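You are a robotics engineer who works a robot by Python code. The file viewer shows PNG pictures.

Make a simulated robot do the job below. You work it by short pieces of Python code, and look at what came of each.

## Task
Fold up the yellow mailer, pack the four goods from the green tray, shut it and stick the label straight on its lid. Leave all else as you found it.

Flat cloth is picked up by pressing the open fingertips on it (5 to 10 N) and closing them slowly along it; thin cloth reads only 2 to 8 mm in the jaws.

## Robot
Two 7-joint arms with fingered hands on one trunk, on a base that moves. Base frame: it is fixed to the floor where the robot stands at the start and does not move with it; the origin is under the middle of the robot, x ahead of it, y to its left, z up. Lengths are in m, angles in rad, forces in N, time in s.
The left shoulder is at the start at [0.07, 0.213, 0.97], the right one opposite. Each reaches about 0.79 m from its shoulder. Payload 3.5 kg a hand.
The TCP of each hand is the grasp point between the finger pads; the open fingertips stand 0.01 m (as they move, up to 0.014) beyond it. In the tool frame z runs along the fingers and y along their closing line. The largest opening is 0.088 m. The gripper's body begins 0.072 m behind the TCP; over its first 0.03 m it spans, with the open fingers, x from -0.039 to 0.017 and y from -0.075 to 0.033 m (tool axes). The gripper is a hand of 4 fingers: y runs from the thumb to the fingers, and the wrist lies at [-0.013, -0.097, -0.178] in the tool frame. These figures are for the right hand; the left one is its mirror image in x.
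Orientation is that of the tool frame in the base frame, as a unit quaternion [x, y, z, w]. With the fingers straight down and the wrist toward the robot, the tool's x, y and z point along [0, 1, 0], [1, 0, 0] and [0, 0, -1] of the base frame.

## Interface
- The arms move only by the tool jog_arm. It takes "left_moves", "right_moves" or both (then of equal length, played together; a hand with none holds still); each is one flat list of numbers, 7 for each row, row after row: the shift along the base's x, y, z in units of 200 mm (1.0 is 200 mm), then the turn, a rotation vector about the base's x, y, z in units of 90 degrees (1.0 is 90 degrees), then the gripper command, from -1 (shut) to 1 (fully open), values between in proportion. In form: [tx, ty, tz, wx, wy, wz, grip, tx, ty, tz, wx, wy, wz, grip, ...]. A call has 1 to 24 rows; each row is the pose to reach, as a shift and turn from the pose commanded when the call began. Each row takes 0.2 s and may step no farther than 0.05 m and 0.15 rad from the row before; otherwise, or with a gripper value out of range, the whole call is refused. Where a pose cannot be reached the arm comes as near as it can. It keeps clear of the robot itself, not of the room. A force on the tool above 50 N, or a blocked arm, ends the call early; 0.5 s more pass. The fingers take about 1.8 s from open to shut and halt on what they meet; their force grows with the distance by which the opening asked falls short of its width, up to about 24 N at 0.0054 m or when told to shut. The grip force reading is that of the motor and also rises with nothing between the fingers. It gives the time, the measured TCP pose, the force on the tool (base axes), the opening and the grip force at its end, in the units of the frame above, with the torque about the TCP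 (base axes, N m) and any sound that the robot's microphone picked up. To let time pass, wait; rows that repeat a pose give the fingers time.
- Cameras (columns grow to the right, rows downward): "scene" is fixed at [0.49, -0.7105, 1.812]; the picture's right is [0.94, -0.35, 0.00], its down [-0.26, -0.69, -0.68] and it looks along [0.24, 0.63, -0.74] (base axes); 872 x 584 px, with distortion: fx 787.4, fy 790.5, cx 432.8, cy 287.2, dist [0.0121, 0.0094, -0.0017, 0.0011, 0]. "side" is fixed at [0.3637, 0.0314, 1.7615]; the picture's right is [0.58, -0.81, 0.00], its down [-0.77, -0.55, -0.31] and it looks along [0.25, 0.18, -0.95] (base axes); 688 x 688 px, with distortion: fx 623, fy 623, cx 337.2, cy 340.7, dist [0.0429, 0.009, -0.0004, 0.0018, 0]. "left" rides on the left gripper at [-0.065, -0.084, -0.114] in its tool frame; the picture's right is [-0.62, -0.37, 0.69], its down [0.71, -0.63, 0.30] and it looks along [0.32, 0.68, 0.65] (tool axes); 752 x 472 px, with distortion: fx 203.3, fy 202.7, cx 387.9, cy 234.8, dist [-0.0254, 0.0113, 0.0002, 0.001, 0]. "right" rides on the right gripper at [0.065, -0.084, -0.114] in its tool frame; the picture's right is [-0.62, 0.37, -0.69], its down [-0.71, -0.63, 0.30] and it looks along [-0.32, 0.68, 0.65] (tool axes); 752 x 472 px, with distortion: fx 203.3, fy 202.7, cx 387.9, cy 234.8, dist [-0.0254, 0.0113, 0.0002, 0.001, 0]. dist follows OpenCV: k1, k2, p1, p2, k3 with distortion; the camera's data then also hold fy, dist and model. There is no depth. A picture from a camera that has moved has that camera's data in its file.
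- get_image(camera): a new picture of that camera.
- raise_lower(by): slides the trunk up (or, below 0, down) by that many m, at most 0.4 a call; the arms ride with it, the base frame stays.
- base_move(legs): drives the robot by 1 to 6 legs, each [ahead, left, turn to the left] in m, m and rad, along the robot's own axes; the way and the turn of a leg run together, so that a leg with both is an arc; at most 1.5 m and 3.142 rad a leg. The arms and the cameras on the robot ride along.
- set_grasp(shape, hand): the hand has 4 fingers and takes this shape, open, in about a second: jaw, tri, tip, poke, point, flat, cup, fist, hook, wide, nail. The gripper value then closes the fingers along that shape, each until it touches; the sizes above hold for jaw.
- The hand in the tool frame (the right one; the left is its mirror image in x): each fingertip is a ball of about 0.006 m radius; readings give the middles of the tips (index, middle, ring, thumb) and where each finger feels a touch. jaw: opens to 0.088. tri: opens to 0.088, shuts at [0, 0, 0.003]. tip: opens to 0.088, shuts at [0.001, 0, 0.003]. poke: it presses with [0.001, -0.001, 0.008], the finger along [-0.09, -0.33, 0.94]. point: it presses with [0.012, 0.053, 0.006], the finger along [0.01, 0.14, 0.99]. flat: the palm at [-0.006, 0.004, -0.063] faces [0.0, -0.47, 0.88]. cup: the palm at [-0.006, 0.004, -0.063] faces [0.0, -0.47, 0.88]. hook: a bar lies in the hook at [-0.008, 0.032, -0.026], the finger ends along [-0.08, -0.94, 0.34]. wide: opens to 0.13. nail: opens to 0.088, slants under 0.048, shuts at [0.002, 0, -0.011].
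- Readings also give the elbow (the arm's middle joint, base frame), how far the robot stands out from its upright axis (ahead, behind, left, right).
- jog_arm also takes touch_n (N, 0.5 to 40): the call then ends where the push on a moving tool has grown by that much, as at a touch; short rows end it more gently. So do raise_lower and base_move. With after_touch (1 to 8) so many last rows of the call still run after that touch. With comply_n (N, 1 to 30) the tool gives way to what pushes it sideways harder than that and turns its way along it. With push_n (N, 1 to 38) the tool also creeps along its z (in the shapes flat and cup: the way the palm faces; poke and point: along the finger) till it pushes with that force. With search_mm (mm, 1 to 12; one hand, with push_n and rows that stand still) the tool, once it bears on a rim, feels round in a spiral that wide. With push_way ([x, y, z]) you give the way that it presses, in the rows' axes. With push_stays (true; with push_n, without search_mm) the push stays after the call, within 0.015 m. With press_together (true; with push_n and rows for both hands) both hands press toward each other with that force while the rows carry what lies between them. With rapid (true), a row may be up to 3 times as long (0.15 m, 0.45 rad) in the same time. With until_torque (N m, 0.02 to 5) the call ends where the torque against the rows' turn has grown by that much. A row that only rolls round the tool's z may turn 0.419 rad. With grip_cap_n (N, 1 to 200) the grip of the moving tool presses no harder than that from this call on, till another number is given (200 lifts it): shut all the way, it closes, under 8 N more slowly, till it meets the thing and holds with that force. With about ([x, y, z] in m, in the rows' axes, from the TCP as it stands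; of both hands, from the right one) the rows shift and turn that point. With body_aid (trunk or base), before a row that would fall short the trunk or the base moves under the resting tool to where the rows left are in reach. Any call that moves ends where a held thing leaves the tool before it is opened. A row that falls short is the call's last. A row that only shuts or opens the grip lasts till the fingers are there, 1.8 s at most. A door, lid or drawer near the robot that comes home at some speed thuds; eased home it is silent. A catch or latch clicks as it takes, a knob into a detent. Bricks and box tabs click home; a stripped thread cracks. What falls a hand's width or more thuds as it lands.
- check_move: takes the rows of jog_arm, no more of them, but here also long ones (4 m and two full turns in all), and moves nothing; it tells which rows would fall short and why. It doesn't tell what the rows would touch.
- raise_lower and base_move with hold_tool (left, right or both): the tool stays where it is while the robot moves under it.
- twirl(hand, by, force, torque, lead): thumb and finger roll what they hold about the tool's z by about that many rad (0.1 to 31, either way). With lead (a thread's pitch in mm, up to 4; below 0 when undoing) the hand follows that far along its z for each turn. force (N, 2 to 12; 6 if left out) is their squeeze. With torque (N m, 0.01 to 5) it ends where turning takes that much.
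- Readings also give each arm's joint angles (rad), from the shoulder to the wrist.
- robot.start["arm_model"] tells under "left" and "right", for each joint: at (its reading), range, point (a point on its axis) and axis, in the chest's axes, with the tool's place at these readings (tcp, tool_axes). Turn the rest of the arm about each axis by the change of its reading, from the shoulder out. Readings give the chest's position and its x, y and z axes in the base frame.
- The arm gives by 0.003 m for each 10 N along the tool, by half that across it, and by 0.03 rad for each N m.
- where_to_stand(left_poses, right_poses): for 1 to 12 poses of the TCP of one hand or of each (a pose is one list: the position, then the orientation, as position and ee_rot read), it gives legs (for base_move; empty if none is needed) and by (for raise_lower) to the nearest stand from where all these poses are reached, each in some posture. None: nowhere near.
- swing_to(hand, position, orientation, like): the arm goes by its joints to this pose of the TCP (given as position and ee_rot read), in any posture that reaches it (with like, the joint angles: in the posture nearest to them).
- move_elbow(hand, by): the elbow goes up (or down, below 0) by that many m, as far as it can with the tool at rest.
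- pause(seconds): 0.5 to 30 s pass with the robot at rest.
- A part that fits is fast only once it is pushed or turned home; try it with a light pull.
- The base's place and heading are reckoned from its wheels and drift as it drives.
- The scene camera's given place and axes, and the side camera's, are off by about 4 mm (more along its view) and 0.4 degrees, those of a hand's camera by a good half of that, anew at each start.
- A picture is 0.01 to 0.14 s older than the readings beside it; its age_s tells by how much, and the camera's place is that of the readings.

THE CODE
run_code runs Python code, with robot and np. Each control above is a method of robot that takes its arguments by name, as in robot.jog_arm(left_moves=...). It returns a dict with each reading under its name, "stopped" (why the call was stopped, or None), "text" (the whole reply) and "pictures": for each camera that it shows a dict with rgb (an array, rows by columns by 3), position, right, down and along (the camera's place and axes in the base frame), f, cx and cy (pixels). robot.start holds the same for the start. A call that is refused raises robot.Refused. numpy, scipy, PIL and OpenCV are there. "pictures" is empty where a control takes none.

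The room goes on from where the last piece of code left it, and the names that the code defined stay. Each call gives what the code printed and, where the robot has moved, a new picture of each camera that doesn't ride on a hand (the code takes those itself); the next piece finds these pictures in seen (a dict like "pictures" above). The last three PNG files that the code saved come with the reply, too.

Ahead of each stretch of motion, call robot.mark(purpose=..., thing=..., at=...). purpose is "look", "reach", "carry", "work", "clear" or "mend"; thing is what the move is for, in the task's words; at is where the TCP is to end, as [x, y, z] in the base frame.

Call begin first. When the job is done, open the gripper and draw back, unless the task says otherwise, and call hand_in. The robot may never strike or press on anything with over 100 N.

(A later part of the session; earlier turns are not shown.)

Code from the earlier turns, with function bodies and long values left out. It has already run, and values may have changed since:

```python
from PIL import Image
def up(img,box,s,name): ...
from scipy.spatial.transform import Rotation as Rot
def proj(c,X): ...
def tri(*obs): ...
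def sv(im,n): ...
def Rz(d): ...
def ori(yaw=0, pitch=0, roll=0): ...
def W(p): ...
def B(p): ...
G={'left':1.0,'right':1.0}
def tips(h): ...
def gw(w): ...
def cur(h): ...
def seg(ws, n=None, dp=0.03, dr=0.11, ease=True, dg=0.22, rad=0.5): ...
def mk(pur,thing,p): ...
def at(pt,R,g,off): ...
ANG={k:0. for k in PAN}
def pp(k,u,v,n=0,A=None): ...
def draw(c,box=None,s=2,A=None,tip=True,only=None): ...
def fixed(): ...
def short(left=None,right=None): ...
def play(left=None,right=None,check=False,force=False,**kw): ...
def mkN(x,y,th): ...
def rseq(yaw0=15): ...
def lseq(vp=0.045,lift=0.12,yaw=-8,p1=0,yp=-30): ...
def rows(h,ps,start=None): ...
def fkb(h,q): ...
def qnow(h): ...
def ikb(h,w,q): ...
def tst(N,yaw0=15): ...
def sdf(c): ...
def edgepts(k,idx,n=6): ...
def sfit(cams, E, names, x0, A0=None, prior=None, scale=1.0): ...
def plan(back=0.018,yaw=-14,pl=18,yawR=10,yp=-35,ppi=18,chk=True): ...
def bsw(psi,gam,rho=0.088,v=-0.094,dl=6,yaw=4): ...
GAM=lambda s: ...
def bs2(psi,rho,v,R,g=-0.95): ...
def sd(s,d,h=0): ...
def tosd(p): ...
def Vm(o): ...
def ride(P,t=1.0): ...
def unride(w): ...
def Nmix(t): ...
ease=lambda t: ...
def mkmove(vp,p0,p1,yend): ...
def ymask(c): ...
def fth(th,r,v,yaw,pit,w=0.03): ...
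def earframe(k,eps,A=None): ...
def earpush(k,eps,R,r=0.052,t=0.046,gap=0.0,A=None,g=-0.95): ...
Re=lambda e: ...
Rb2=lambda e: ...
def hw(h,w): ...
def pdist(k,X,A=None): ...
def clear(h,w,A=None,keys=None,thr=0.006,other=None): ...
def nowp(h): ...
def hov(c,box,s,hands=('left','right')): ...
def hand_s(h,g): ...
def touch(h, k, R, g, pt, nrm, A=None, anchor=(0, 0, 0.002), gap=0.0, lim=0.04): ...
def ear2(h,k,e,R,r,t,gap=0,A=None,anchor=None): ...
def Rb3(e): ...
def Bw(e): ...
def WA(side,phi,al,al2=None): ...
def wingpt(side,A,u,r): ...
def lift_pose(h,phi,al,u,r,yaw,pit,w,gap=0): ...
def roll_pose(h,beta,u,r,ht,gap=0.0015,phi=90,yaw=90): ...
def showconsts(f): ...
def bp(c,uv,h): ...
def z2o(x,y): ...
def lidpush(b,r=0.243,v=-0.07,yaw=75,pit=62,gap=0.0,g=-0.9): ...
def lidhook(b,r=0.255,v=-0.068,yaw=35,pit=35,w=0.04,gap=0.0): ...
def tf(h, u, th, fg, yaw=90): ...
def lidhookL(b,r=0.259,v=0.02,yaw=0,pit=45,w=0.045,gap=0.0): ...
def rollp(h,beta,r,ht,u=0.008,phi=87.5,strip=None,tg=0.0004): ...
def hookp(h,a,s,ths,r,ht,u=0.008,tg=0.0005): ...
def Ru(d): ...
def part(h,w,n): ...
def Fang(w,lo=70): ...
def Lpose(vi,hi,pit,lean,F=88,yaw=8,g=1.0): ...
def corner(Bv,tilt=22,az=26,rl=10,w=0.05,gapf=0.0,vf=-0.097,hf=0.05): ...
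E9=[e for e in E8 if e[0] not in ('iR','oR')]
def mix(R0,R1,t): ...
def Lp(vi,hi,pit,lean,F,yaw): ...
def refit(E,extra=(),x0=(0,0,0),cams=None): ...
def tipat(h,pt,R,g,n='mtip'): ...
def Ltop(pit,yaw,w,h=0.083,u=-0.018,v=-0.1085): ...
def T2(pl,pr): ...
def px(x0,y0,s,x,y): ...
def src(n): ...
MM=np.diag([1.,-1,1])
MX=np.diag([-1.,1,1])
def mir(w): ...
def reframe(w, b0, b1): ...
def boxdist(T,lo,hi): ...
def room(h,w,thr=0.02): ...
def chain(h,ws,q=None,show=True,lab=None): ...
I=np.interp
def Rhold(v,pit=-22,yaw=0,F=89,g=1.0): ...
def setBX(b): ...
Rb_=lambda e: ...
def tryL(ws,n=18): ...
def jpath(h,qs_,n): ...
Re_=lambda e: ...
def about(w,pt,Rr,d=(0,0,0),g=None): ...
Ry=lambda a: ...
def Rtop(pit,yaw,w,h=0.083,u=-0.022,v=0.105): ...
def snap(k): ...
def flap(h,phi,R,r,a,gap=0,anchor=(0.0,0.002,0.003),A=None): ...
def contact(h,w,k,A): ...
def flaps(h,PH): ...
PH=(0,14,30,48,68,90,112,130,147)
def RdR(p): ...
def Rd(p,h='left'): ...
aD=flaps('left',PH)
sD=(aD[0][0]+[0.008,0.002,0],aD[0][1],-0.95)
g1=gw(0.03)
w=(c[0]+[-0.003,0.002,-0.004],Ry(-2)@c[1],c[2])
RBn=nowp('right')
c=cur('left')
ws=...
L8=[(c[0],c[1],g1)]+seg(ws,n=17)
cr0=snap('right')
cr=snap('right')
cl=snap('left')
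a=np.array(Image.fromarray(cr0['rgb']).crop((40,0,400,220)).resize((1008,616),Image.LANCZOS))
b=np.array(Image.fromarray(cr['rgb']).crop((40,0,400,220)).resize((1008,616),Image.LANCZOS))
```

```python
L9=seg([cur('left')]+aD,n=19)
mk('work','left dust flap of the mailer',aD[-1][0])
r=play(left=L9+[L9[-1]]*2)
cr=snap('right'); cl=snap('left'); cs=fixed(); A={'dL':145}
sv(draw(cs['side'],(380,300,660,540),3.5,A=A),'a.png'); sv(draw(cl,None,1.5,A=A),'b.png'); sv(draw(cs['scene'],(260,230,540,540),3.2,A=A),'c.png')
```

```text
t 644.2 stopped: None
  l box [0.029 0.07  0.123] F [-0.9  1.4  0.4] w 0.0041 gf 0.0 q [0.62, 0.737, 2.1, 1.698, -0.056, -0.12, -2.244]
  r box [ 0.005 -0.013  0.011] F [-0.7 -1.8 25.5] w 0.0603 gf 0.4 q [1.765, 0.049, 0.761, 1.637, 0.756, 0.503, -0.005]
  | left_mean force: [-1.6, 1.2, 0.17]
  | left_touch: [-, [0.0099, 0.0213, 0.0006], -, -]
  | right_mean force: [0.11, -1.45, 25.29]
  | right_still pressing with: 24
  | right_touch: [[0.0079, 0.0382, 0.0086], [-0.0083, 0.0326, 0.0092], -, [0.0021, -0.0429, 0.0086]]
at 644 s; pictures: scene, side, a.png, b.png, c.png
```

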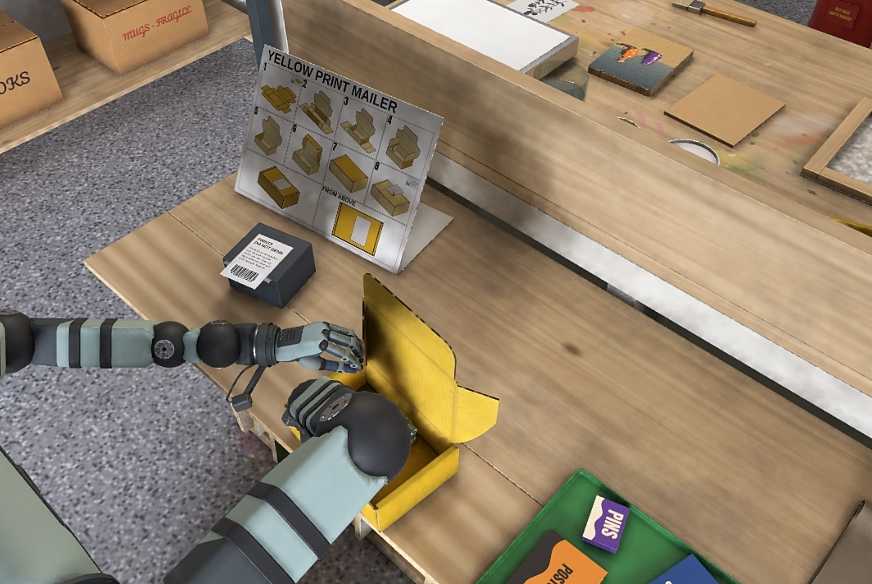

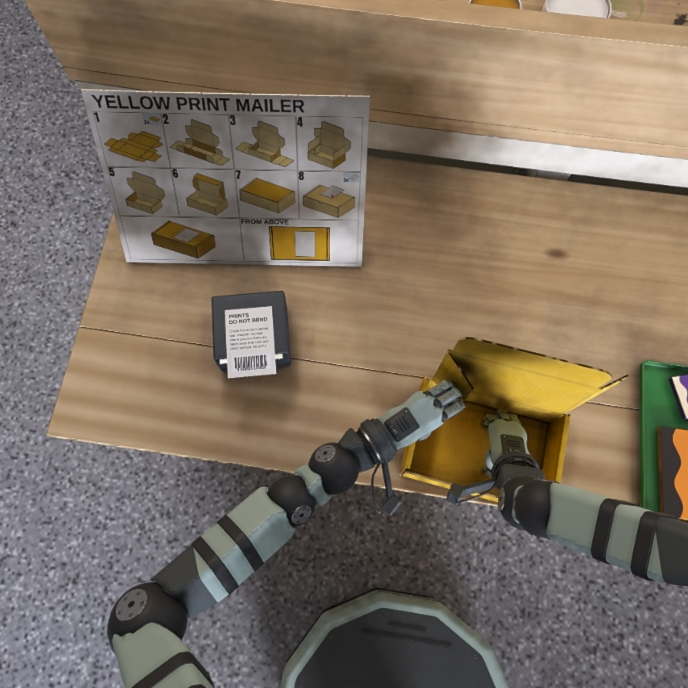

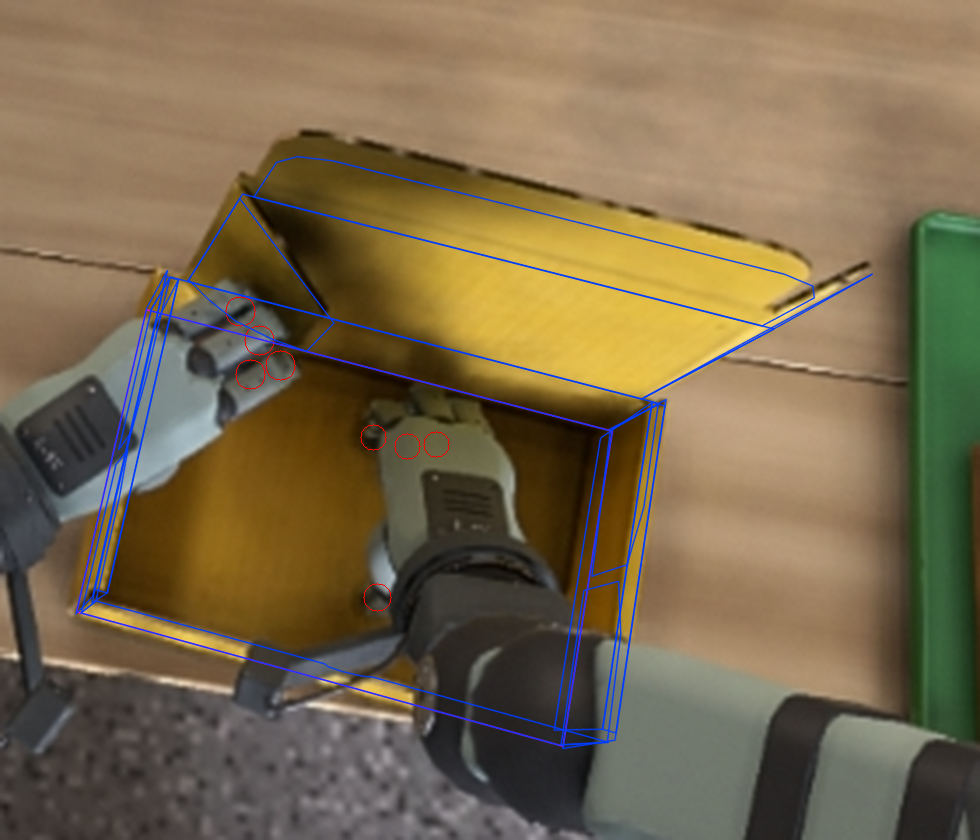

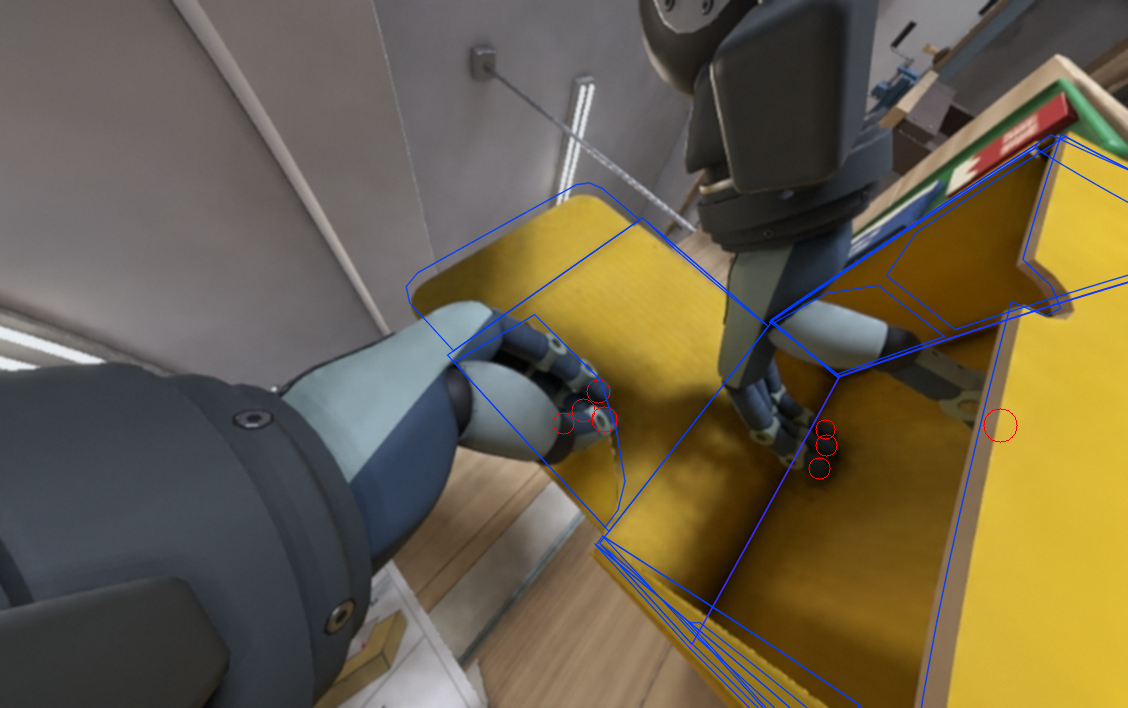

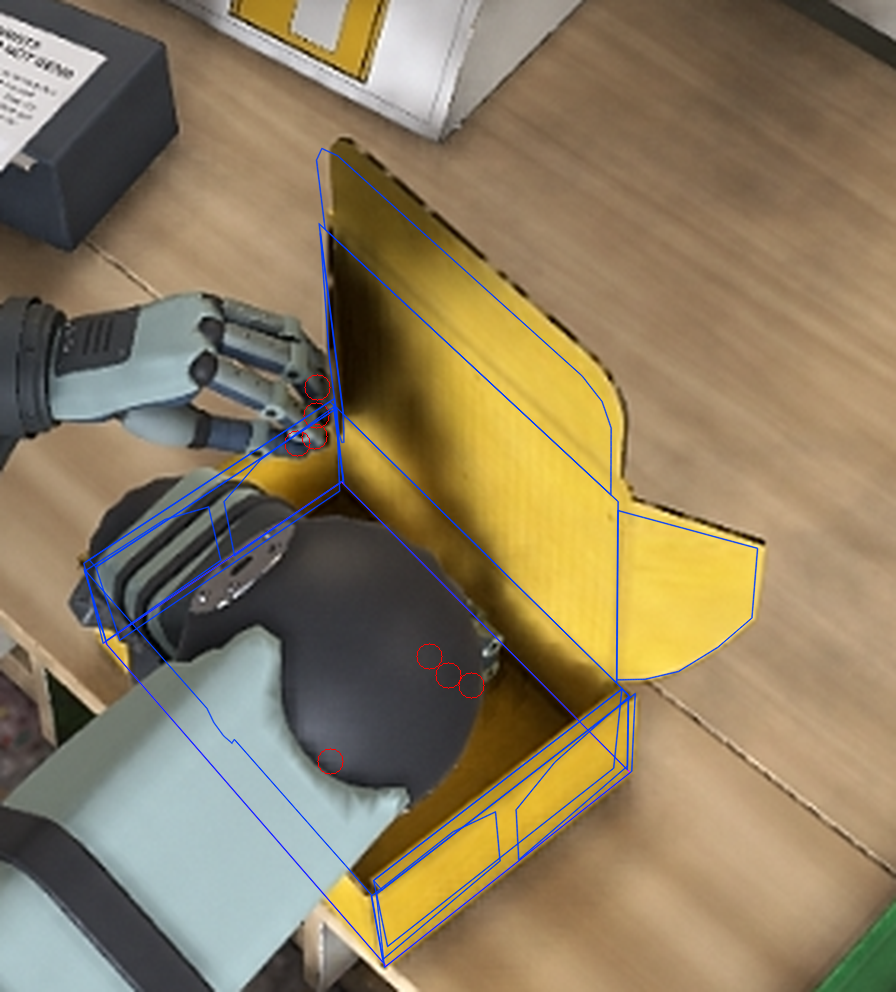

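```python
E12=[e for e in E9 if e[0] in('tuck','dR')]
x=sfit([cs['scene'],cs['side']],E12,['B','lid'],[91,-2],prior={'B':(90,1.0)})[0]
A={'B':x[0],'lid':x[1]}
P_=tri((cs['side'],px(380,300,3.5,322,308)),(cs['scene'],px(260,230,3.2,334,380)))
for ph in (130,135,140,145,150):
    q=W(pp('dL',0.26,0.161,0,{**A,'dL':ph})); print(ph,((proj(cs['side'],q)[0]+.5-[380,300])*3.5).round(0), ((proj(cl,W(pp('dL',0.18,0.147,0,{**A,'dL':ph})))[0]+.5)*1.5).round(0))
c=cur('left'); X,r_,N=hw('left',nowp('left'))
for ph in (135,140,145,150): print(ph,(pdist('dL',X,{**A,'dL':ph})-r_).min().round(4))
up(cs['side']['rgb'],(430,330,500,410),12,'a.png')
```

```text
{'B': 89.9, 'lid': -0.9} inl 0.89
130 [305. 328.] [608. 438.]
135 [317. 323.] [610. 434.]
140 [327. 316.] [612. 432.]
145 [337. 308.] [613. 430.]
150 [346. 300.] [614. 428.]
135 -0.005
140 -0.0009
145 0.003
150 0.0066
at 644 s; pictures: a.png
```

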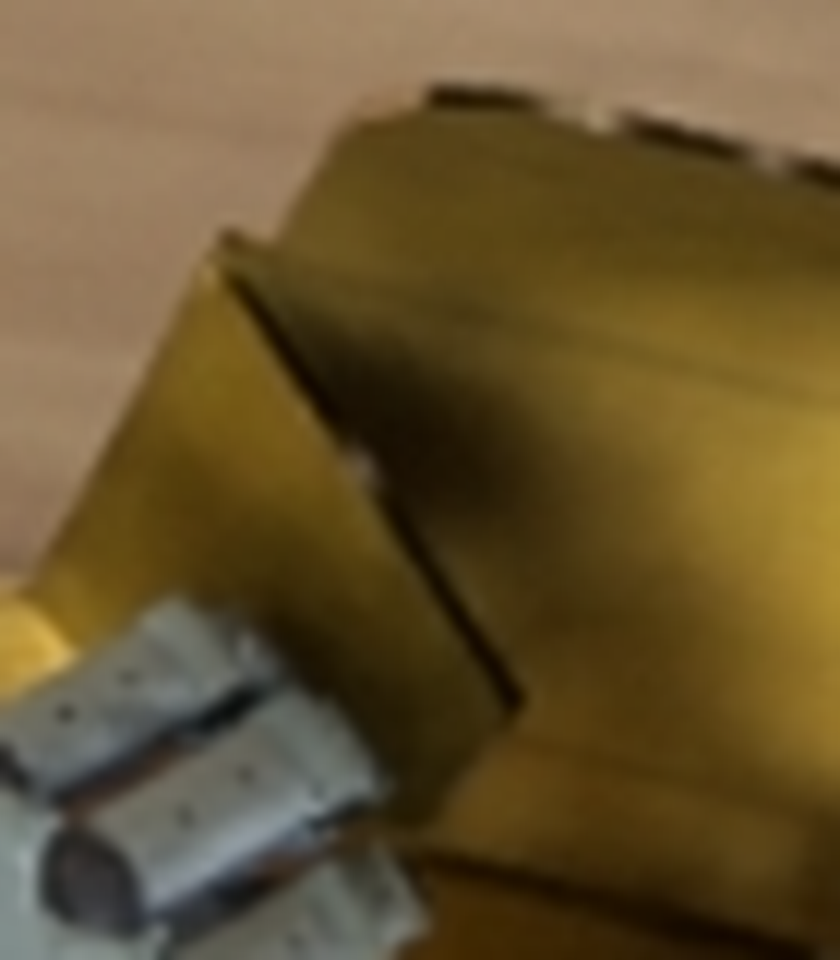

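```python
c=cur('left')
wx=(c[0]+[0.007,-0.0035,0],Rz(2)@c[1],-0.95)
back=[aD[-2],aD[-3],(aD[-4][0]+[-0.004,0.003,0],aD[-4][1],-0.95),(aD[-4][0]+[-0.022,0.004,-0.002],ori(-58,44),-0.8)]
L10=[(c[0]+(wx[0]-c[0])*0.55,c[1],-0.95),wx,wx,wx]+seg([wx]+back,n=9)
mk('work','left dust flap of the mailer',wx[0])
r=play(left=L10)
cs=fixed(); cr=snap('right'); cl=snap('left')
x=sfit([cs['scene'],cs['side']],E12,['B','lid'],[91,-1],prior={'B':(90,1.0)})[0]; ANG.update(B=x[0],lid=x[1],dL=88)
sv(draw(cs['side'],(380,300,660,540),3.5),'a.png'); sv(draw(cl,None,1.5),'b.png'); sv(draw(cs['scene'],(260,230,540,540),3.2),'c.png')
```

```text
t 647.7 stopped: None
  l box [0.004 0.12  0.119] F [ 0.2 -0.2 -0.2] w 0.0098 gf 0.1 q [0.819, 0.899, 2.035, 1.616, 0.26, -0.41, -2.145]
  r box [ 0.005 -0.013  0.011] F [-1.2 -1.4 23.3] w 0.0584 gf 0.3 q [1.766, 0.049, 0.761, 1.641, 0.757, 0.508, -0.003]
  | left_touch: [-, [0.0061, 0.0257, -0.0002], -, -]
  | right_still pressing with: 24
  | right_touch: [[0.0075, 0.0394, 0.0087], [-0.0084, 0.0334, 0.0093], -, [0.0024, -0.043, 0.0088]]
{'B': 89.2, 'lid': 0.9} inl 0.87
at 648 s; pictures: scene, side, a.png, b.png, c.png
```

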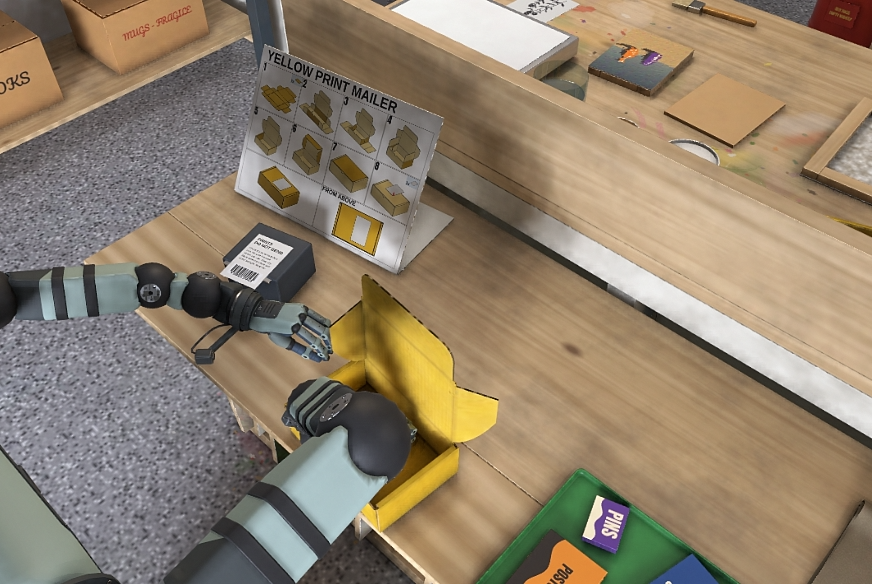

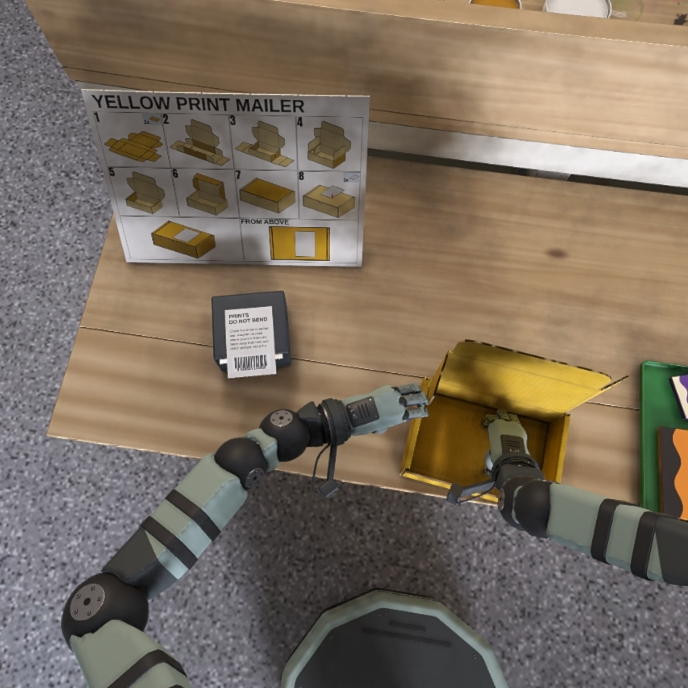

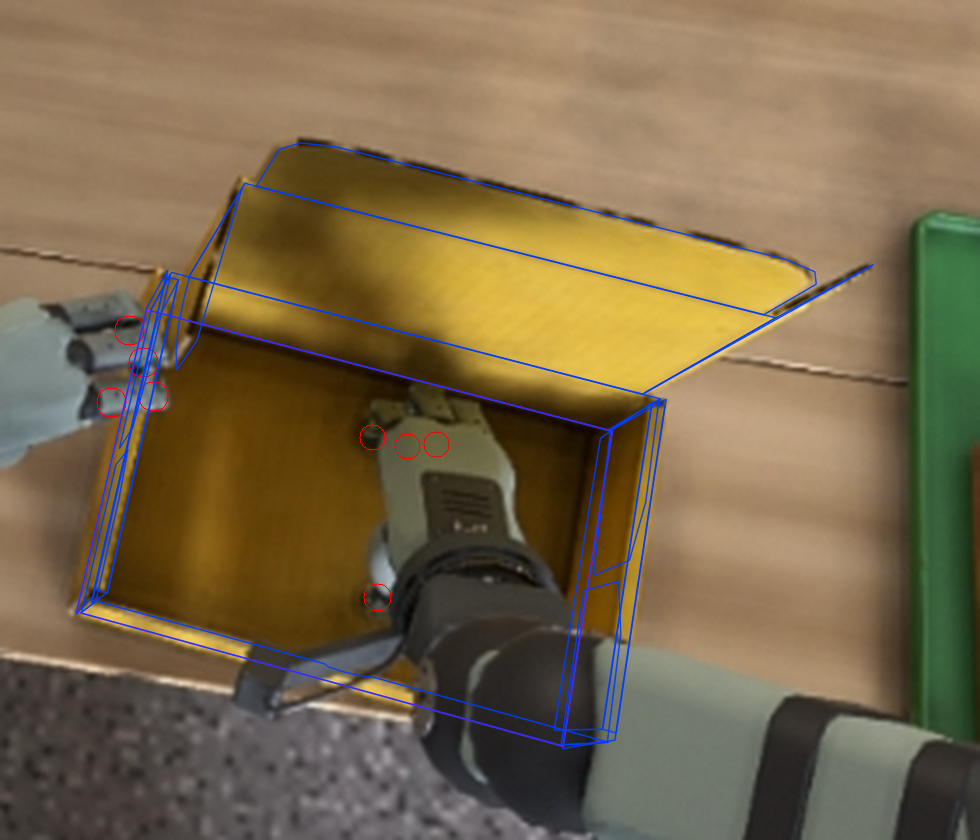

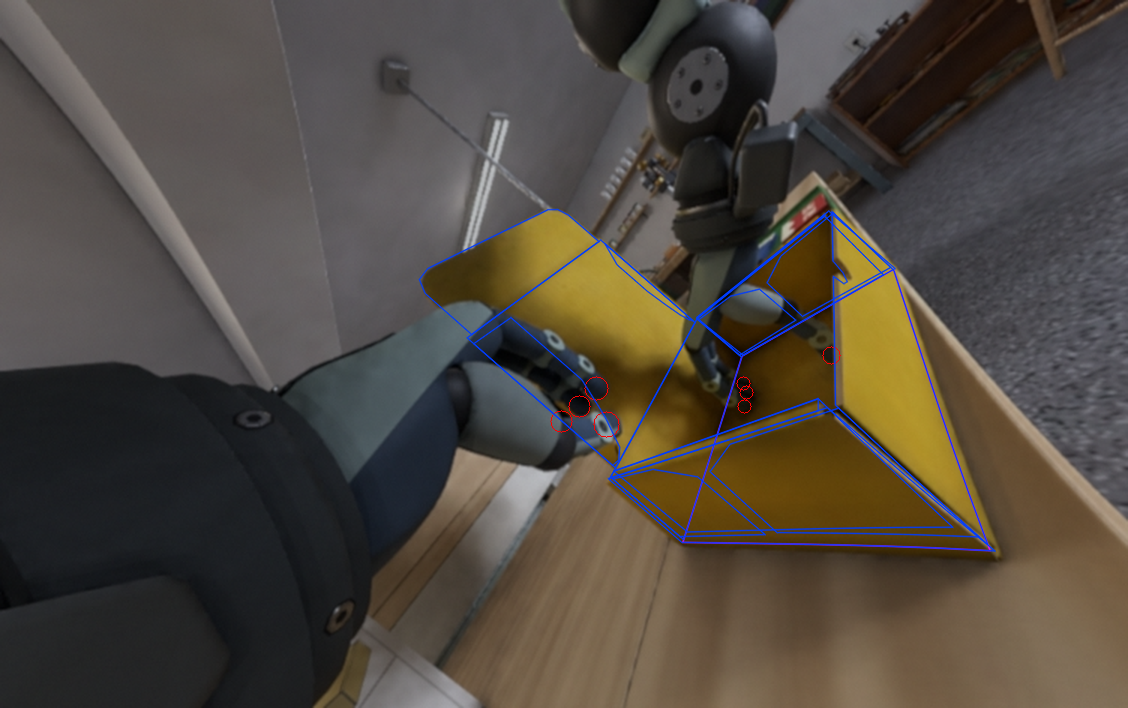

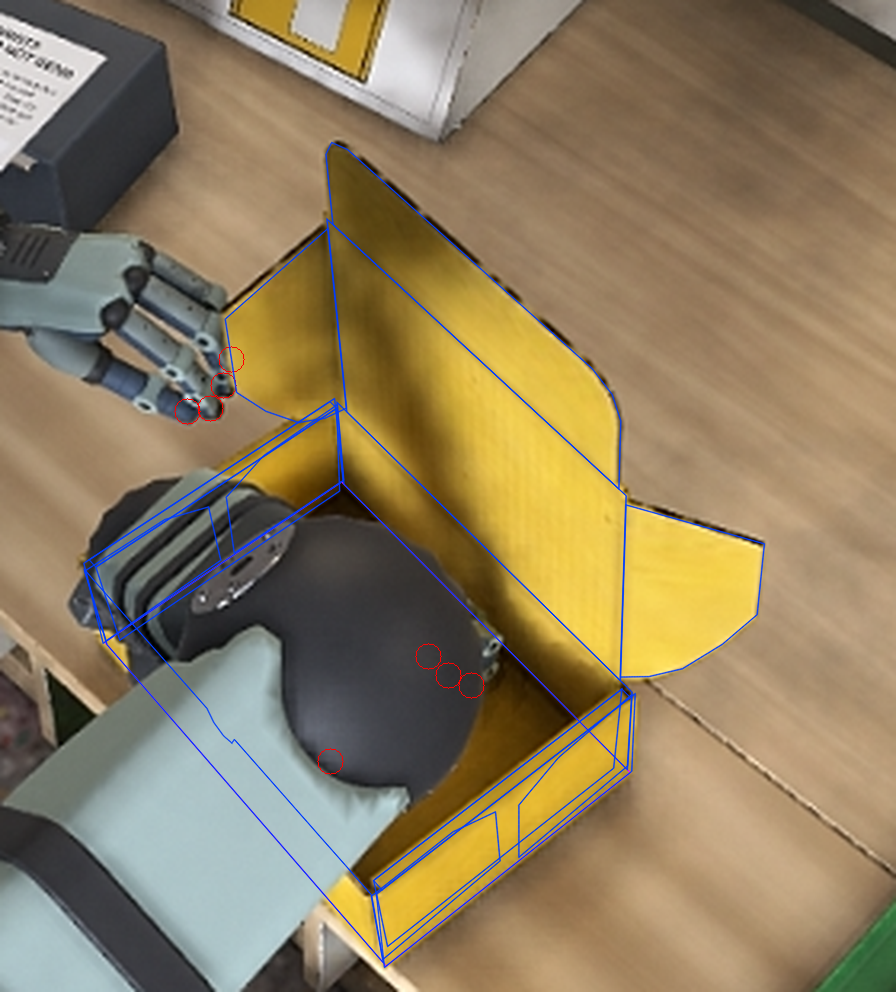

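```python
def RdR(p): return MM@(Ry(I(p,[-45,0,40,90],[26,22,14,0]))@ori(-I(p,[-45,0,60,110,150],[84,74,68,54,42]),I(p,[-45,0,60,150],[36,42,48,54])))@MX
PHR=(-43,-28,-12,6,26,46,68,90,112,130,143,156)
aDR=[flap('right',p,RdR(p),I(p,[-43,0,90,150],[0.042,0.040,0.040,0.046]),I(p,[-43,0,60,150],[0.058,0.052,0.052,0.056]),anchor=(I(p,[30,100],[0.003,-0.006]),I(p,[30,100],[0.0,0.004]),0.003)) for p in PHR]
LB=at(np.array([-0.018,0.016,0.009]),ori(-50,1.5),gw(0.06),(0,0,0.003)); print('LB',clear('left',LB,{'dL':90},thr=0.02))
for p,w in zip(PHR,aDR): print(p,w[0].round(3),contact('right',w,'dR',{'dR':p}),clear('right',w,{'dR':p},thr=0.012,other=LB))
sR=(aDR[0][0]+[0.006,0.006,0],aDR[0][1],-0.95)
c=cur('right'); cmdR=(c[0]+[0,0,-0.013],c[1],c[2])
wsR=[cmdR,(c[0]+[-0.006,0,0.04],c[1],c[2]),(np.array([-0.02,-0.04,0.11]),ori(15,8),-0.1),(np.array([-0.015,-0.125,0.125]),ori(42,22),-0.7),(np.array([0.055,-0.185,0.125]),ori(62,32),-0.95),(np.array([0.13,-0.175,0.125]),mix(ori(70,36),sR[1],0.6),-0.95),(sR[0]+[0.02,-0.025,0],sR[1],-0.95),sR]
RR=seg(wsR,n=24)
cl_=cur('left')
wsL=[cl_,(np.array([-0.028,0.122,0.118]),ori(-57,38),-0.5),(np.array([-0.036,0.07,0.118]),ori(-53,16),0.1),(LB[0]+[-0.006,0.004,0.085],LB[1],LB[2]),(LB[0]+[0,0,0.003],LB[1],LB[2])]
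LL=[cl_]*3+seg(wsL,n=19); LL+= [LL[-1]]*2
for i,(l,r_) in enumerate(zip(LL,RR)):
    a_,b_=clear('left',l,thr=0.008,other=r_),clear('right',r_,thr=0.008)
    if a_ or b_: print(i,a_,b_)
chain('right',RR[::4]+[sR]+aDR[::3]); print(short(left=LL,right=RR)); print(max(Rot.from_matrix(a[1]@b[1].T).magnitude() for a,b in zip(RR,RR[1:])))
```

```text
LB ['base:ttip 0', 'bench:ttip 2']
-43 [ 0.124 -0.119  0.129] ('tpr', np.float64(0.065), np.float64(0.067)) ['dR:tpr 0']
-28 [ 0.113 -0.133  0.126] ('tip', np.float64(0.057), np.float64(0.058)) ['dR:tip 0']
-12 [ 0.099 -0.142  0.124] ('tip', np.float64(0.054), np.float64(0.059)) ['dR:tip -0']
6 [ 0.081 -0.145  0.123] ('tip', np.float64(0.052), np.float64(0.059)) ['dR:tip -0']
26 [ 0.068 -0.145  0.123] ('itip', np.float64(0.057), np.float64(0.035)) ['dR:itip 0']
46 [ 0.055 -0.141  0.123] ('itip', np.float64(0.057), np.float64(0.037)) ['dR:itip -0']
68 [ 0.04  -0.133  0.122] ('itip', np.float64(0.057), np.float64(0.042)) ['dR:itip 0']
90 [ 0.028 -0.118  0.122] ('itip', np.float64(0.056), np.float64(0.047)) ['dR:itip -0']
112 [ 0.023 -0.098  0.122] ('itip', np.float64(0.057), np.float64(0.052)) ['dR:itip 0']
130 [ 0.026 -0.081  0.123] ('mdip', np.float64(0.073), np.float64(0.041)) ['dR:mdip 0']
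143 [ 0.031 -0.071  0.124] ('mdip', np.float64(0.074), np.float64(0.043)) ['dR:mdip 0']
156 [ 0.037 -0.064  0.124] ('rdip', np.float64(0.072), np.float64(0.03)) ['lid:rdip 11', 'dR:rdip 0']
0 ['dL:mdip 3'] ['base:ttip -0', 'bench:ttip 2']
1 ['dL:mdip 3'] []
2 ['dL:mdip 3'] []
3 ['dL:mdip 3'] []
4 ['dL:mdip 7'] []
8 ['dL:rpip 8'] []
21 ['base:ttip 3', 'bench:ttip 5'] []
22 ['base:ttip 3', 'bench:ttip 5'] []
23 ['base:ttip 3', 'bench:ttip 5'] ['dR:tpr 6']
   0 [ 0.003 -0.013  0.011] [6.8 0.4 0.2] [ 1.68  0.13  0.89  1.62  0.83  0.56 -0.11] [0. 0.]
   1 [-0.011 -0.027  0.081] [11.   4.3  0.2] [ 1.89  0.22  0.9   1.89  0.88  0.6  -0.05] [0. 0.]
   2 [-0.018 -0.082  0.117] [28.4 14.9  0.8] [ 1.95  0.7   0.77  2.16  0.29  0.72 -0.88] [0. 0.]
   3 [ 0.015 -0.151  0.125] [50.7 26.3  0.4] [ 1.91  1.05  0.62  1.94 -0.2   0.04 -1.6 ] [0. 0.]
   4 [ 0.094 -0.18   0.125] [70.  32.3  8. ] [ 1.57  0.81  0.82  1.09 -0.5  -0.81 -1.33] [0. 0.]
   5 [ 0.145 -0.147  0.128] [81.5 33.2 23.1] [ 1.33  0.42  1.3   0.33 -0.   -1.44 -1.45] [0.035 0.021]
   6 [ 0.13  -0.113  0.129] [82.8 33.2 25.6] [ 1.33  0.37  1.29  0.33 -0.   -1.43 -1.4 ] [0.025 0.015]
   7 [ 0.124 -0.119  0.129] [82.8 33.2 25.6] [ 1.33  0.38  1.29  0.33 -0.   -1.44 -1.41] [0.02  0.013]
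   8 [ 0.081 -0.145  0.123] [72.3 36.4 19.9] [ 1.37  0.8   1.21  1.07 -0.21 -0.92 -1.38] [0. 0.]
   9 [ 0.04  -0.133  0.122] [65.6 46.   5.6] [ 1.38  0.99  1.04  1.52 -0.51 -0.5  -1.62] [0. 0.]
   10 [ 0.026 -0.081  0.123] [48.  52.7  0. ] [ 1.28  0.93  0.99  1.8  -0.79  0.07 -1.91] [0. 0.]
right hand would fall short: row 20, 21, 22, 23, 24 (row 20: the arm is stretched; short by 0.013 m and 0.07 rad; no clear posture reaches the last pose from here; it does with the base 0.1 m ahead and 0.0 to the left; it does with the tool turned by [0.314, -0.244, -0.332] rad about the base axes; with body_aid the robot looks for a place from which the rows are in reach)
0.11027788591273388
at 648 s; pictures: scene, side
```

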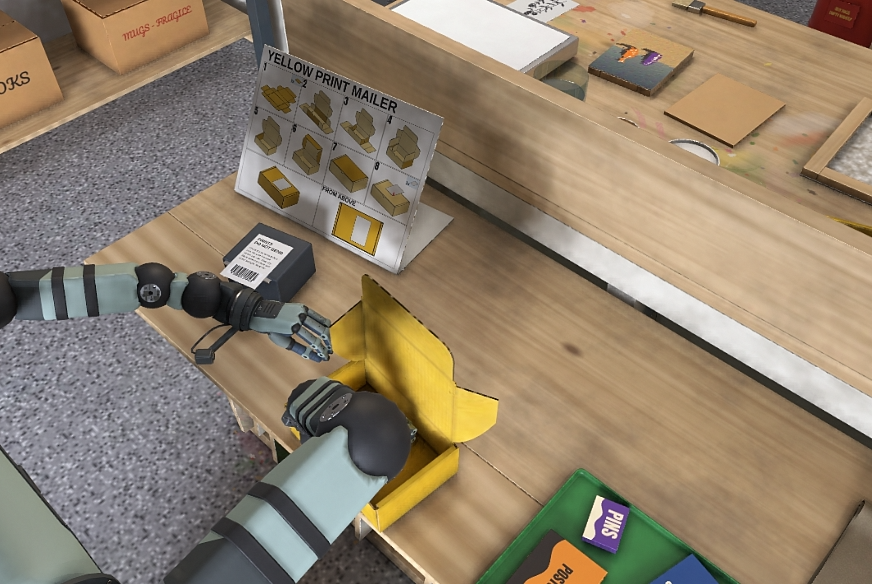

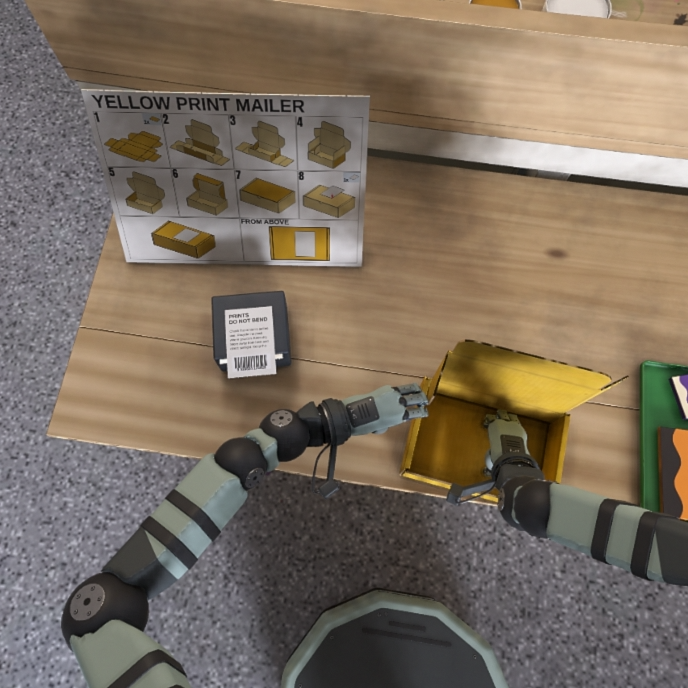

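```python
q0=np.array([1.9,0.5,0.8,1.3,0.3,-0.2,-1.0])
for p in (-43,-15,15):
    res=[]
    for yaw in (20,35,50,65):
        for pit in (-20,-10,0,15,30):
            for ln in (0,12):
                for a in (0.08,0.10):
                    R=Ry(ln)@ori(yaw,pit); w=flap('right',p,R,0.046,a,anchor=(0.001,-0.004,0.003))
                    ct=contact('right',w,'dR',{'dR':p})
                    if ct[1]<0.122 and ct[2]>0.034 and ct[0] in('ttip','itip','tip','idip') and not clear('right',w,{'dR':p},keys=['lid','tuck'],thr=0.008):
                        s=ikb('right',w,q0)
                        if s[1]<1e-3 and s[0][3]>0.6: res.append((yaw,pit,ln,a,ct[0],float(ct[1]),float(ct[2]),round(s[0][3],2)))
    print(p,len(res)); 
    for x_ in res[:14]: print('   ',x_)
```

```text
-43 8
    (20, -20, 0, 0.1, 'tip', 0.115, 0.045, np.float64(0.96))
    (20, -10, 12, 0.1, 'tip', 0.115, 0.046, np.float64(0.9))
    (35, -20, 0, 0.1, 'tip', 0.115, 0.046, np.float64(0.93))
    (35, -10, 12, 0.1, 'tip', 0.114, 0.048, np.float64(0.85))
    (50, -20, 0, 0.1, 'tip', 0.115, 0.048, np.float64(0.9))
    (50, -10, 12, 0.1, 'tip', 0.114, 0.05, np.float64(0.76))
    (65, -20, 0, 0.1, 'tip', 0.115, 0.049, np.float64(0.86))
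    (65, -10, 12, 0.1, 'tip', 0.114, 0.052, np.float64(0.63))
-15 22
    (20, -20, 0, 0.1, 'tip', 0.115, 0.047, np.float64(1.11))
    (20, -20, 12, 0.08, 'tip', 0.095, 0.048, np.float64(0.76))
    (20, -20, 12, 0.1, 'tip', 0.115, 0.048, np.float64(0.76))
    (20, -10, 12, 0.1, 'tip', 0.115, 0.048, np.float64(1.06))
    (35, -20, 0, 0.1, 'tip', 0.115, 0.049, np.float64(1.09))
    (35, -20, 12, 0.08, 'tip', 0.095, 0.05, np.float64(0.73))
    (35, -20, 12, 0.1, 'tip', 0.115, 0.05, np.float64(0.74))
    (35, -10, 12, 0.1, 'tip', 0.114, 0.05, np.float64(1.02))
    (50, -20, 0, 0.1, 'tip', 0.115, 0.05, np.float64(1.07))
    (50, -20, 12, 0.08, 'tip', 0.095, 0.051, np.float64(0.71))
    (50, -20, 12, 0.1, 'tip', 0.115, 0.051, np.float64(0.71))
    (50, -10, 0, 0.1, 'tip', 0.114, 0.051, np.float64(1.26))
    (50, -10, 12, 0.1, 'tip', 0.114, 0.052, np.float64(0.96))
    (50, 0, 12, 0.1, 'tip', 0.113, 0.053, np.float64(1.16))
15 41
    (20, -20, 0, 0.1, 'tip', 0.115, 0.05, np.float64(1.3))
    (20, -20, 12, 0.08, 'tip', 0.095, 0.049, np.float64(1.0))
    (20, -20, 12, 0.1, 'tip', 0.115, 0.049, np.float64(1.0))
    (20, -10, 0, 0.1, 'tip', 0.114, 0.051, np.float64(1.51))
    (20, -10, 12, 0.1, 'tip', 0.115, 0.051, np.float64(1.26))
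    (20, 0, 12, 0.1, 'tip', 0.114, 0.052, np.float64(1.47))
    (35, -20, 0, 0.1, 'tip', 0.115, 0.051, np.float64(1.28))
    (35, -20, 12, 0.08, 'ttip', 0.083, 0.049, np.float64(0.98))
    (35, -20, 12, 0.1, 'ttip', 0.103, 0.049, np.float64(0.98))
    (35, -10, 0, 0.1, 'tip', 0.114, 0.053, np.float64(1.48))
    (35, -10, 12, 0.1, 'tip', 0.114, 0.052, np.float64(1.23))
    (35, 0, 12, 0.1, 'tip', 0.113, 0.054, np.float64(1.42))
    (50, -20, 0, 0.1, 'tip', 0.115, 0.051, np.float64(1.26))
    (50, -20, 12, 0.08, 'ttip', 0.082, 0.049, np.float64(0.95))
at 648 s; pictures: none, as the robot has not moved
```

```python
def RdR(p): return ori(I(p,[-43,-15,15,46,70,112,150],[42,48,54,60,61,54,42]),I(p,[-43,-15,15,46,70,112,150],[-18,-12,3,24,38,50,54]))
aDR=[flap('right',p,RdR(p),I(p,[-43,15,68,150],[0.044,0.044,0.040,0.046]),I(p,[-43,-15,15,46,70,112],[0.10,0.10,0.096,0.078,0.063,0.056]),anchor=(I(p,[30,100],[0.001,-0.006]),I(p,[30,100],[-0.004,0.004]),0.003)) for p in PHR]
for p,w in zip(PHR,aDR): print(p,w[0].round(3),contact('right',w,'dR',{'dR':p}),clear('right',w,{'dR':p},thr=0.015,other=LB))
sR=(aDR[0][0]+[0.007,0.003,0.002],aDR[0][1],-0.95)
wsR=[cmdR,(c[0]+[-0.006,0,0.04],c[1],c[2]),(np.array([-0.015,-0.04,0.115]),ori(12,2),-0.1),(np.array([0.0,-0.13,0.14]),ori(26,0),-0.7),(np.array([0.07,-0.19,0.16]),ori(36,-6),-0.95),(np.array([0.135,-0.18,0.175]),ori(40,-14),-0.95),(sR[0]+[0.018,-0.015,0.002],sR[1],-0.95),sR]
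RR=seg(wsR,n=22)
LL=[cl_]*2+seg(wsL,n=19); LL+= [LL[-1]]
for i,(l,r_) in enumerate(zip(LL,RR)):
    a_,b_=clear('left',l,thr=0.008,other=r_),clear('right',r_,thr=0.01)
    if a_ or b_: print(i,a_,b_)
chain('right',RR[::4]+[sR]+aDR[::3]); print(short(left=LL,right=RR)); print(max(np.linalg.norm(a[0]-b[0]) for a,b in zip(RR,RR[1:])))
print(short(right=RR[::2]+[sR]+aDR))
```

```text
-43 [ 0.12  -0.121  0.171] ('tpr', np.float64(0.129), np.float64(0.045)) ['dR:tpr 0']
-28 [ 0.113 -0.131  0.171] ('tpr', np.float64(0.128), np.float64(0.048)) ['dR:tpr -0']
-12 [ 0.102 -0.139  0.171] ('tpr', np.float64(0.127), np.float64(0.052)) ['dR:tpr -0']
6 [ 0.089 -0.145  0.17 ] ('tpr', np.float64(0.122), np.float64(0.058)) ['dR:tpr 0']
26 [ 0.067 -0.143  0.163] ('itip', np.float64(0.092), np.float64(0.032)) ['lid:ipip 13', 'dR:itip 0']
46 [ 0.056 -0.142  0.151] ('ipip', np.float64(0.114), np.float64(0.03)) ['dR:ipip 0']
68 [ 0.041 -0.134  0.136] ('idip', np.float64(0.08), np.float64(0.04)) ['dR:idip 0']
90 [ 0.027 -0.118  0.129] ('idip', np.float64(0.074), np.float64(0.049)) ['dR:idip -0']
112 [ 0.022 -0.097  0.124] ('itip', np.float64(0.058), np.float64(0.053)) ['dR:itip -0']
130 [ 0.026 -0.081  0.124] ('mdip', np.float64(0.074), np.float64(0.041)) ['dR:mdip 0']
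143 [ 0.031 -0.071  0.124] ('mdip', np.float64(0.074), np.float64(0.043)) ['dR:mdip -0']
156 [ 0.037 -0.064  0.124] ('rdip', np.float64(0.072), np.float64(0.03)) ['lid:rdip 11', 'dR:rdip 0']
0 ['dL:mdip 3'] ['base:ttip -2', 'bench:ttip 0']
1 ['dL:mdip 3'] []
2 ['dL:mdip 3'] []
3 ['dL:mdip 7'] []
7 ['dL:rpip 8'] []
19 [] ['dR:tip 9']
20 ['base:ttip 3', 'bench:ttip 5'] ['dR:tip 9']
21 ['base:ttip 3', 'bench:ttip 5'] ['dR:tip 7']
   0 [ 0.004 -0.013  0.01 ] [6.8 0.4 0.2] [ 1.68  0.13  0.89  1.62  0.83  0.57 -0.11] [0. 0.]
   1 [-0.006 -0.023  0.074] [8.7 1.  0.1] [ 1.87  0.18  0.91  1.81  0.89  0.5  -0.03] [0. 0.]
   2 [-0.007 -0.087  0.128] [19.3  1.  -0.1] [ 2.04  0.52  0.88  2.02  0.75  0.42 -0.42] [0. 0.]
   3 [ 0.044 -0.168  0.153] [32.3 -3.8 -0.1] [ 2.07  0.75  0.86  1.77  0.66  0.01 -1.01] [0. 0.]
   4 [ 0.126 -0.18   0.173] [ 39.5 -13.1  -0. ] [ 1.99  0.41  0.75  1.08  0.68 -0.54 -1.23] [0. 0.]
   5 [ 0.136 -0.126  0.174] [ 42. -18.   0.] [ 1.92  0.15  0.64  0.81  0.66 -0.76 -1.16] [0. 0.]
   6 [ 0.127 -0.118  0.173] [ 42. -18.   0.] [ 1.95  0.17  0.65  0.9   0.65 -0.71 -1.13] [0. 0.]
   7 [ 0.12  -0.121  0.171] [ 42. -18.   0.] [ 1.97  0.2   0.66  0.97  0.65 -0.67 -1.12] [0. 0.]
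   8 [ 0.089 -0.145  0.17 ] [52.2 -1.5  0. ] [ 2.04  0.61  0.79  1.46  0.45 -0.35 -1.31] [0. 0.]
   9 [ 0.041 -0.134  0.136] [60.9 36.8  0. ] [ 1.7   1.    0.78  1.71 -0.39 -0.26 -1.66] [0. 0.]
   10 [ 0.026 -0.081  0.124] [48.3 51.9  0. ] [ 1.36  0.9   0.88  1.81 -0.83  0.09 -1.87] [0. 0.]
None
0.02599138027715616
None
at 648 s; pictures: scene, side
```

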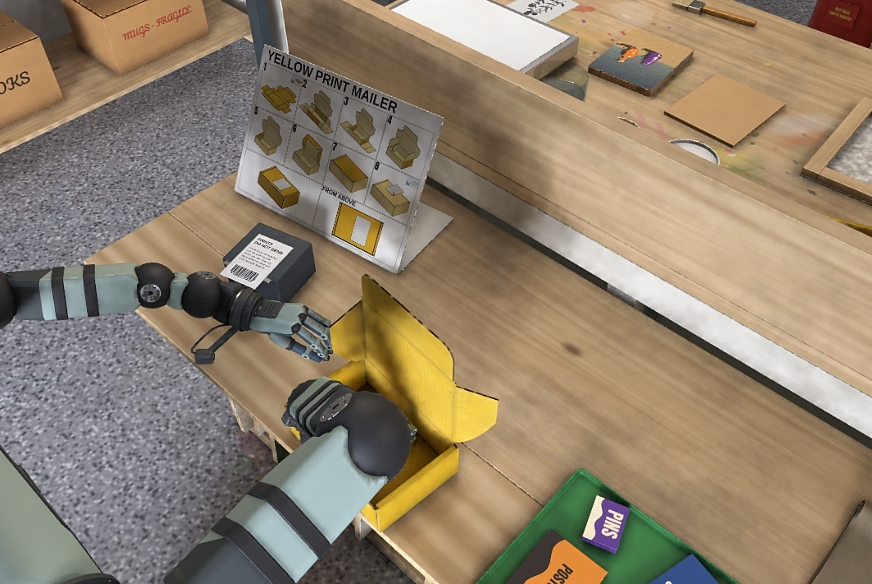

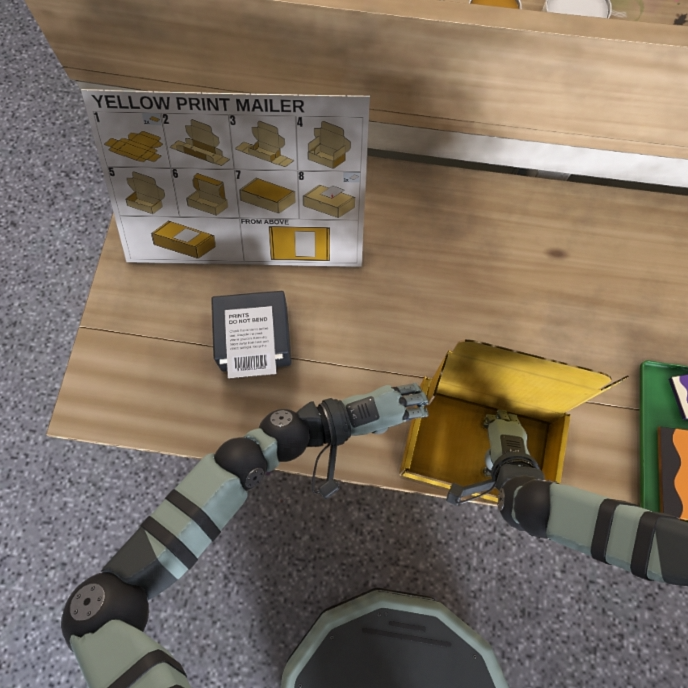

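```python
wsL=[cl_,(np.array([-0.03,0.124,0.118]),ori(-57,38),-0.5),(np.array([-0.04,0.07,0.118]),ori(-53,16),0.1),(LB[0]+[-0.008,0.004,0.085],LB[1],LB[2]),(LB[0]+[0,0,0.002],LB[1],LB[2])]
LL=seg(wsL,n=22)
print([(i,a_) for i,(l,r_) in enumerate(zip(LL,RR)) for a_ in [clear('left',l,thr=0.008,other=r_)] if a_])
mk('reach','right dust flap of the mailer',sR[0])
r=play(left=LL,right=RR,start={'right':cmdR},force=True)
if 'out of reach' not in r['text'] and not r['stopped']:
    r=play(left=[cur('left')]*6,push_n=24,push_way=[0,0,-1],push_stays=True); print(tips('left'))
cs=fixed(); cr=snap('right'); cl=snap('left'); GP4=cr
E12=[e for e in E9 if e[0] in('tuck',)]+edgepts('base',[3],4)+edgepts('F',[6],4)
sv(draw(cs['side'],(380,300,660,540),3.5),'a.png'); sv(draw(cr,None,1.5),'b.png'); sv(draw(cs['scene'],(260,230,540,540),3.2),'c.png')
```

```text
[(0, ['dL:mdip 3']), (1, ['dL:mdip 7']), (21, ['base:ttip 2', 'bench:ttip 4'])]
t 653.2 stopped: None
  l box [-0.019  0.016  0.015] F [ 0.3 -0.2 -0.4] w 0.0608 gf 0.0 q [1.094, 0.449, 1.791, 1.55, 0.834, 0.37, -1.799]
  r box [ 0.123 -0.121  0.174] F [ 0.7 -0.5 -0.1] w 0.002 gf 0.1 q [2.018, 0.176, 0.59, 1.005, 0.578, -0.7, -1.04]
t 654.9 stopped: None
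  l box [-0.016  0.013  0.012] F [-0.6 -0.3 24.5] w 0.0618 gf 0.8 q [1.105, 0.426, 1.775, 1.511, 0.829, 0.36, -1.805]
  r box [ 0.122 -0.121  0.175] F [ 0.5 -0.7  0.6] w 0.002 gf 0.0 q [2.011, 0.173, 0.588, 0.993, 0.576, -0.705, -1.042]
  | left_mean force: [0.03, -0.34, 17.83]
  | left_still pressing with: 24
  | left_touch: [[-0.0089, 0.0387, 0.0103], [0.0082, 0.0357, 0.0105], -, [-0.0026, -0.0441, 0.0081]]
  | right_mean force: [0.07, 0.0, -0.2]
[[ 0.005 -0.018  0.009]
 [ 0.015 -0.01   0.009]
 [ 0.025 -0.     0.012]
 [-0.041  0.044  0.01 ]]
at 655 s; pictures: scene, side, a.png, b.png, c.png
```

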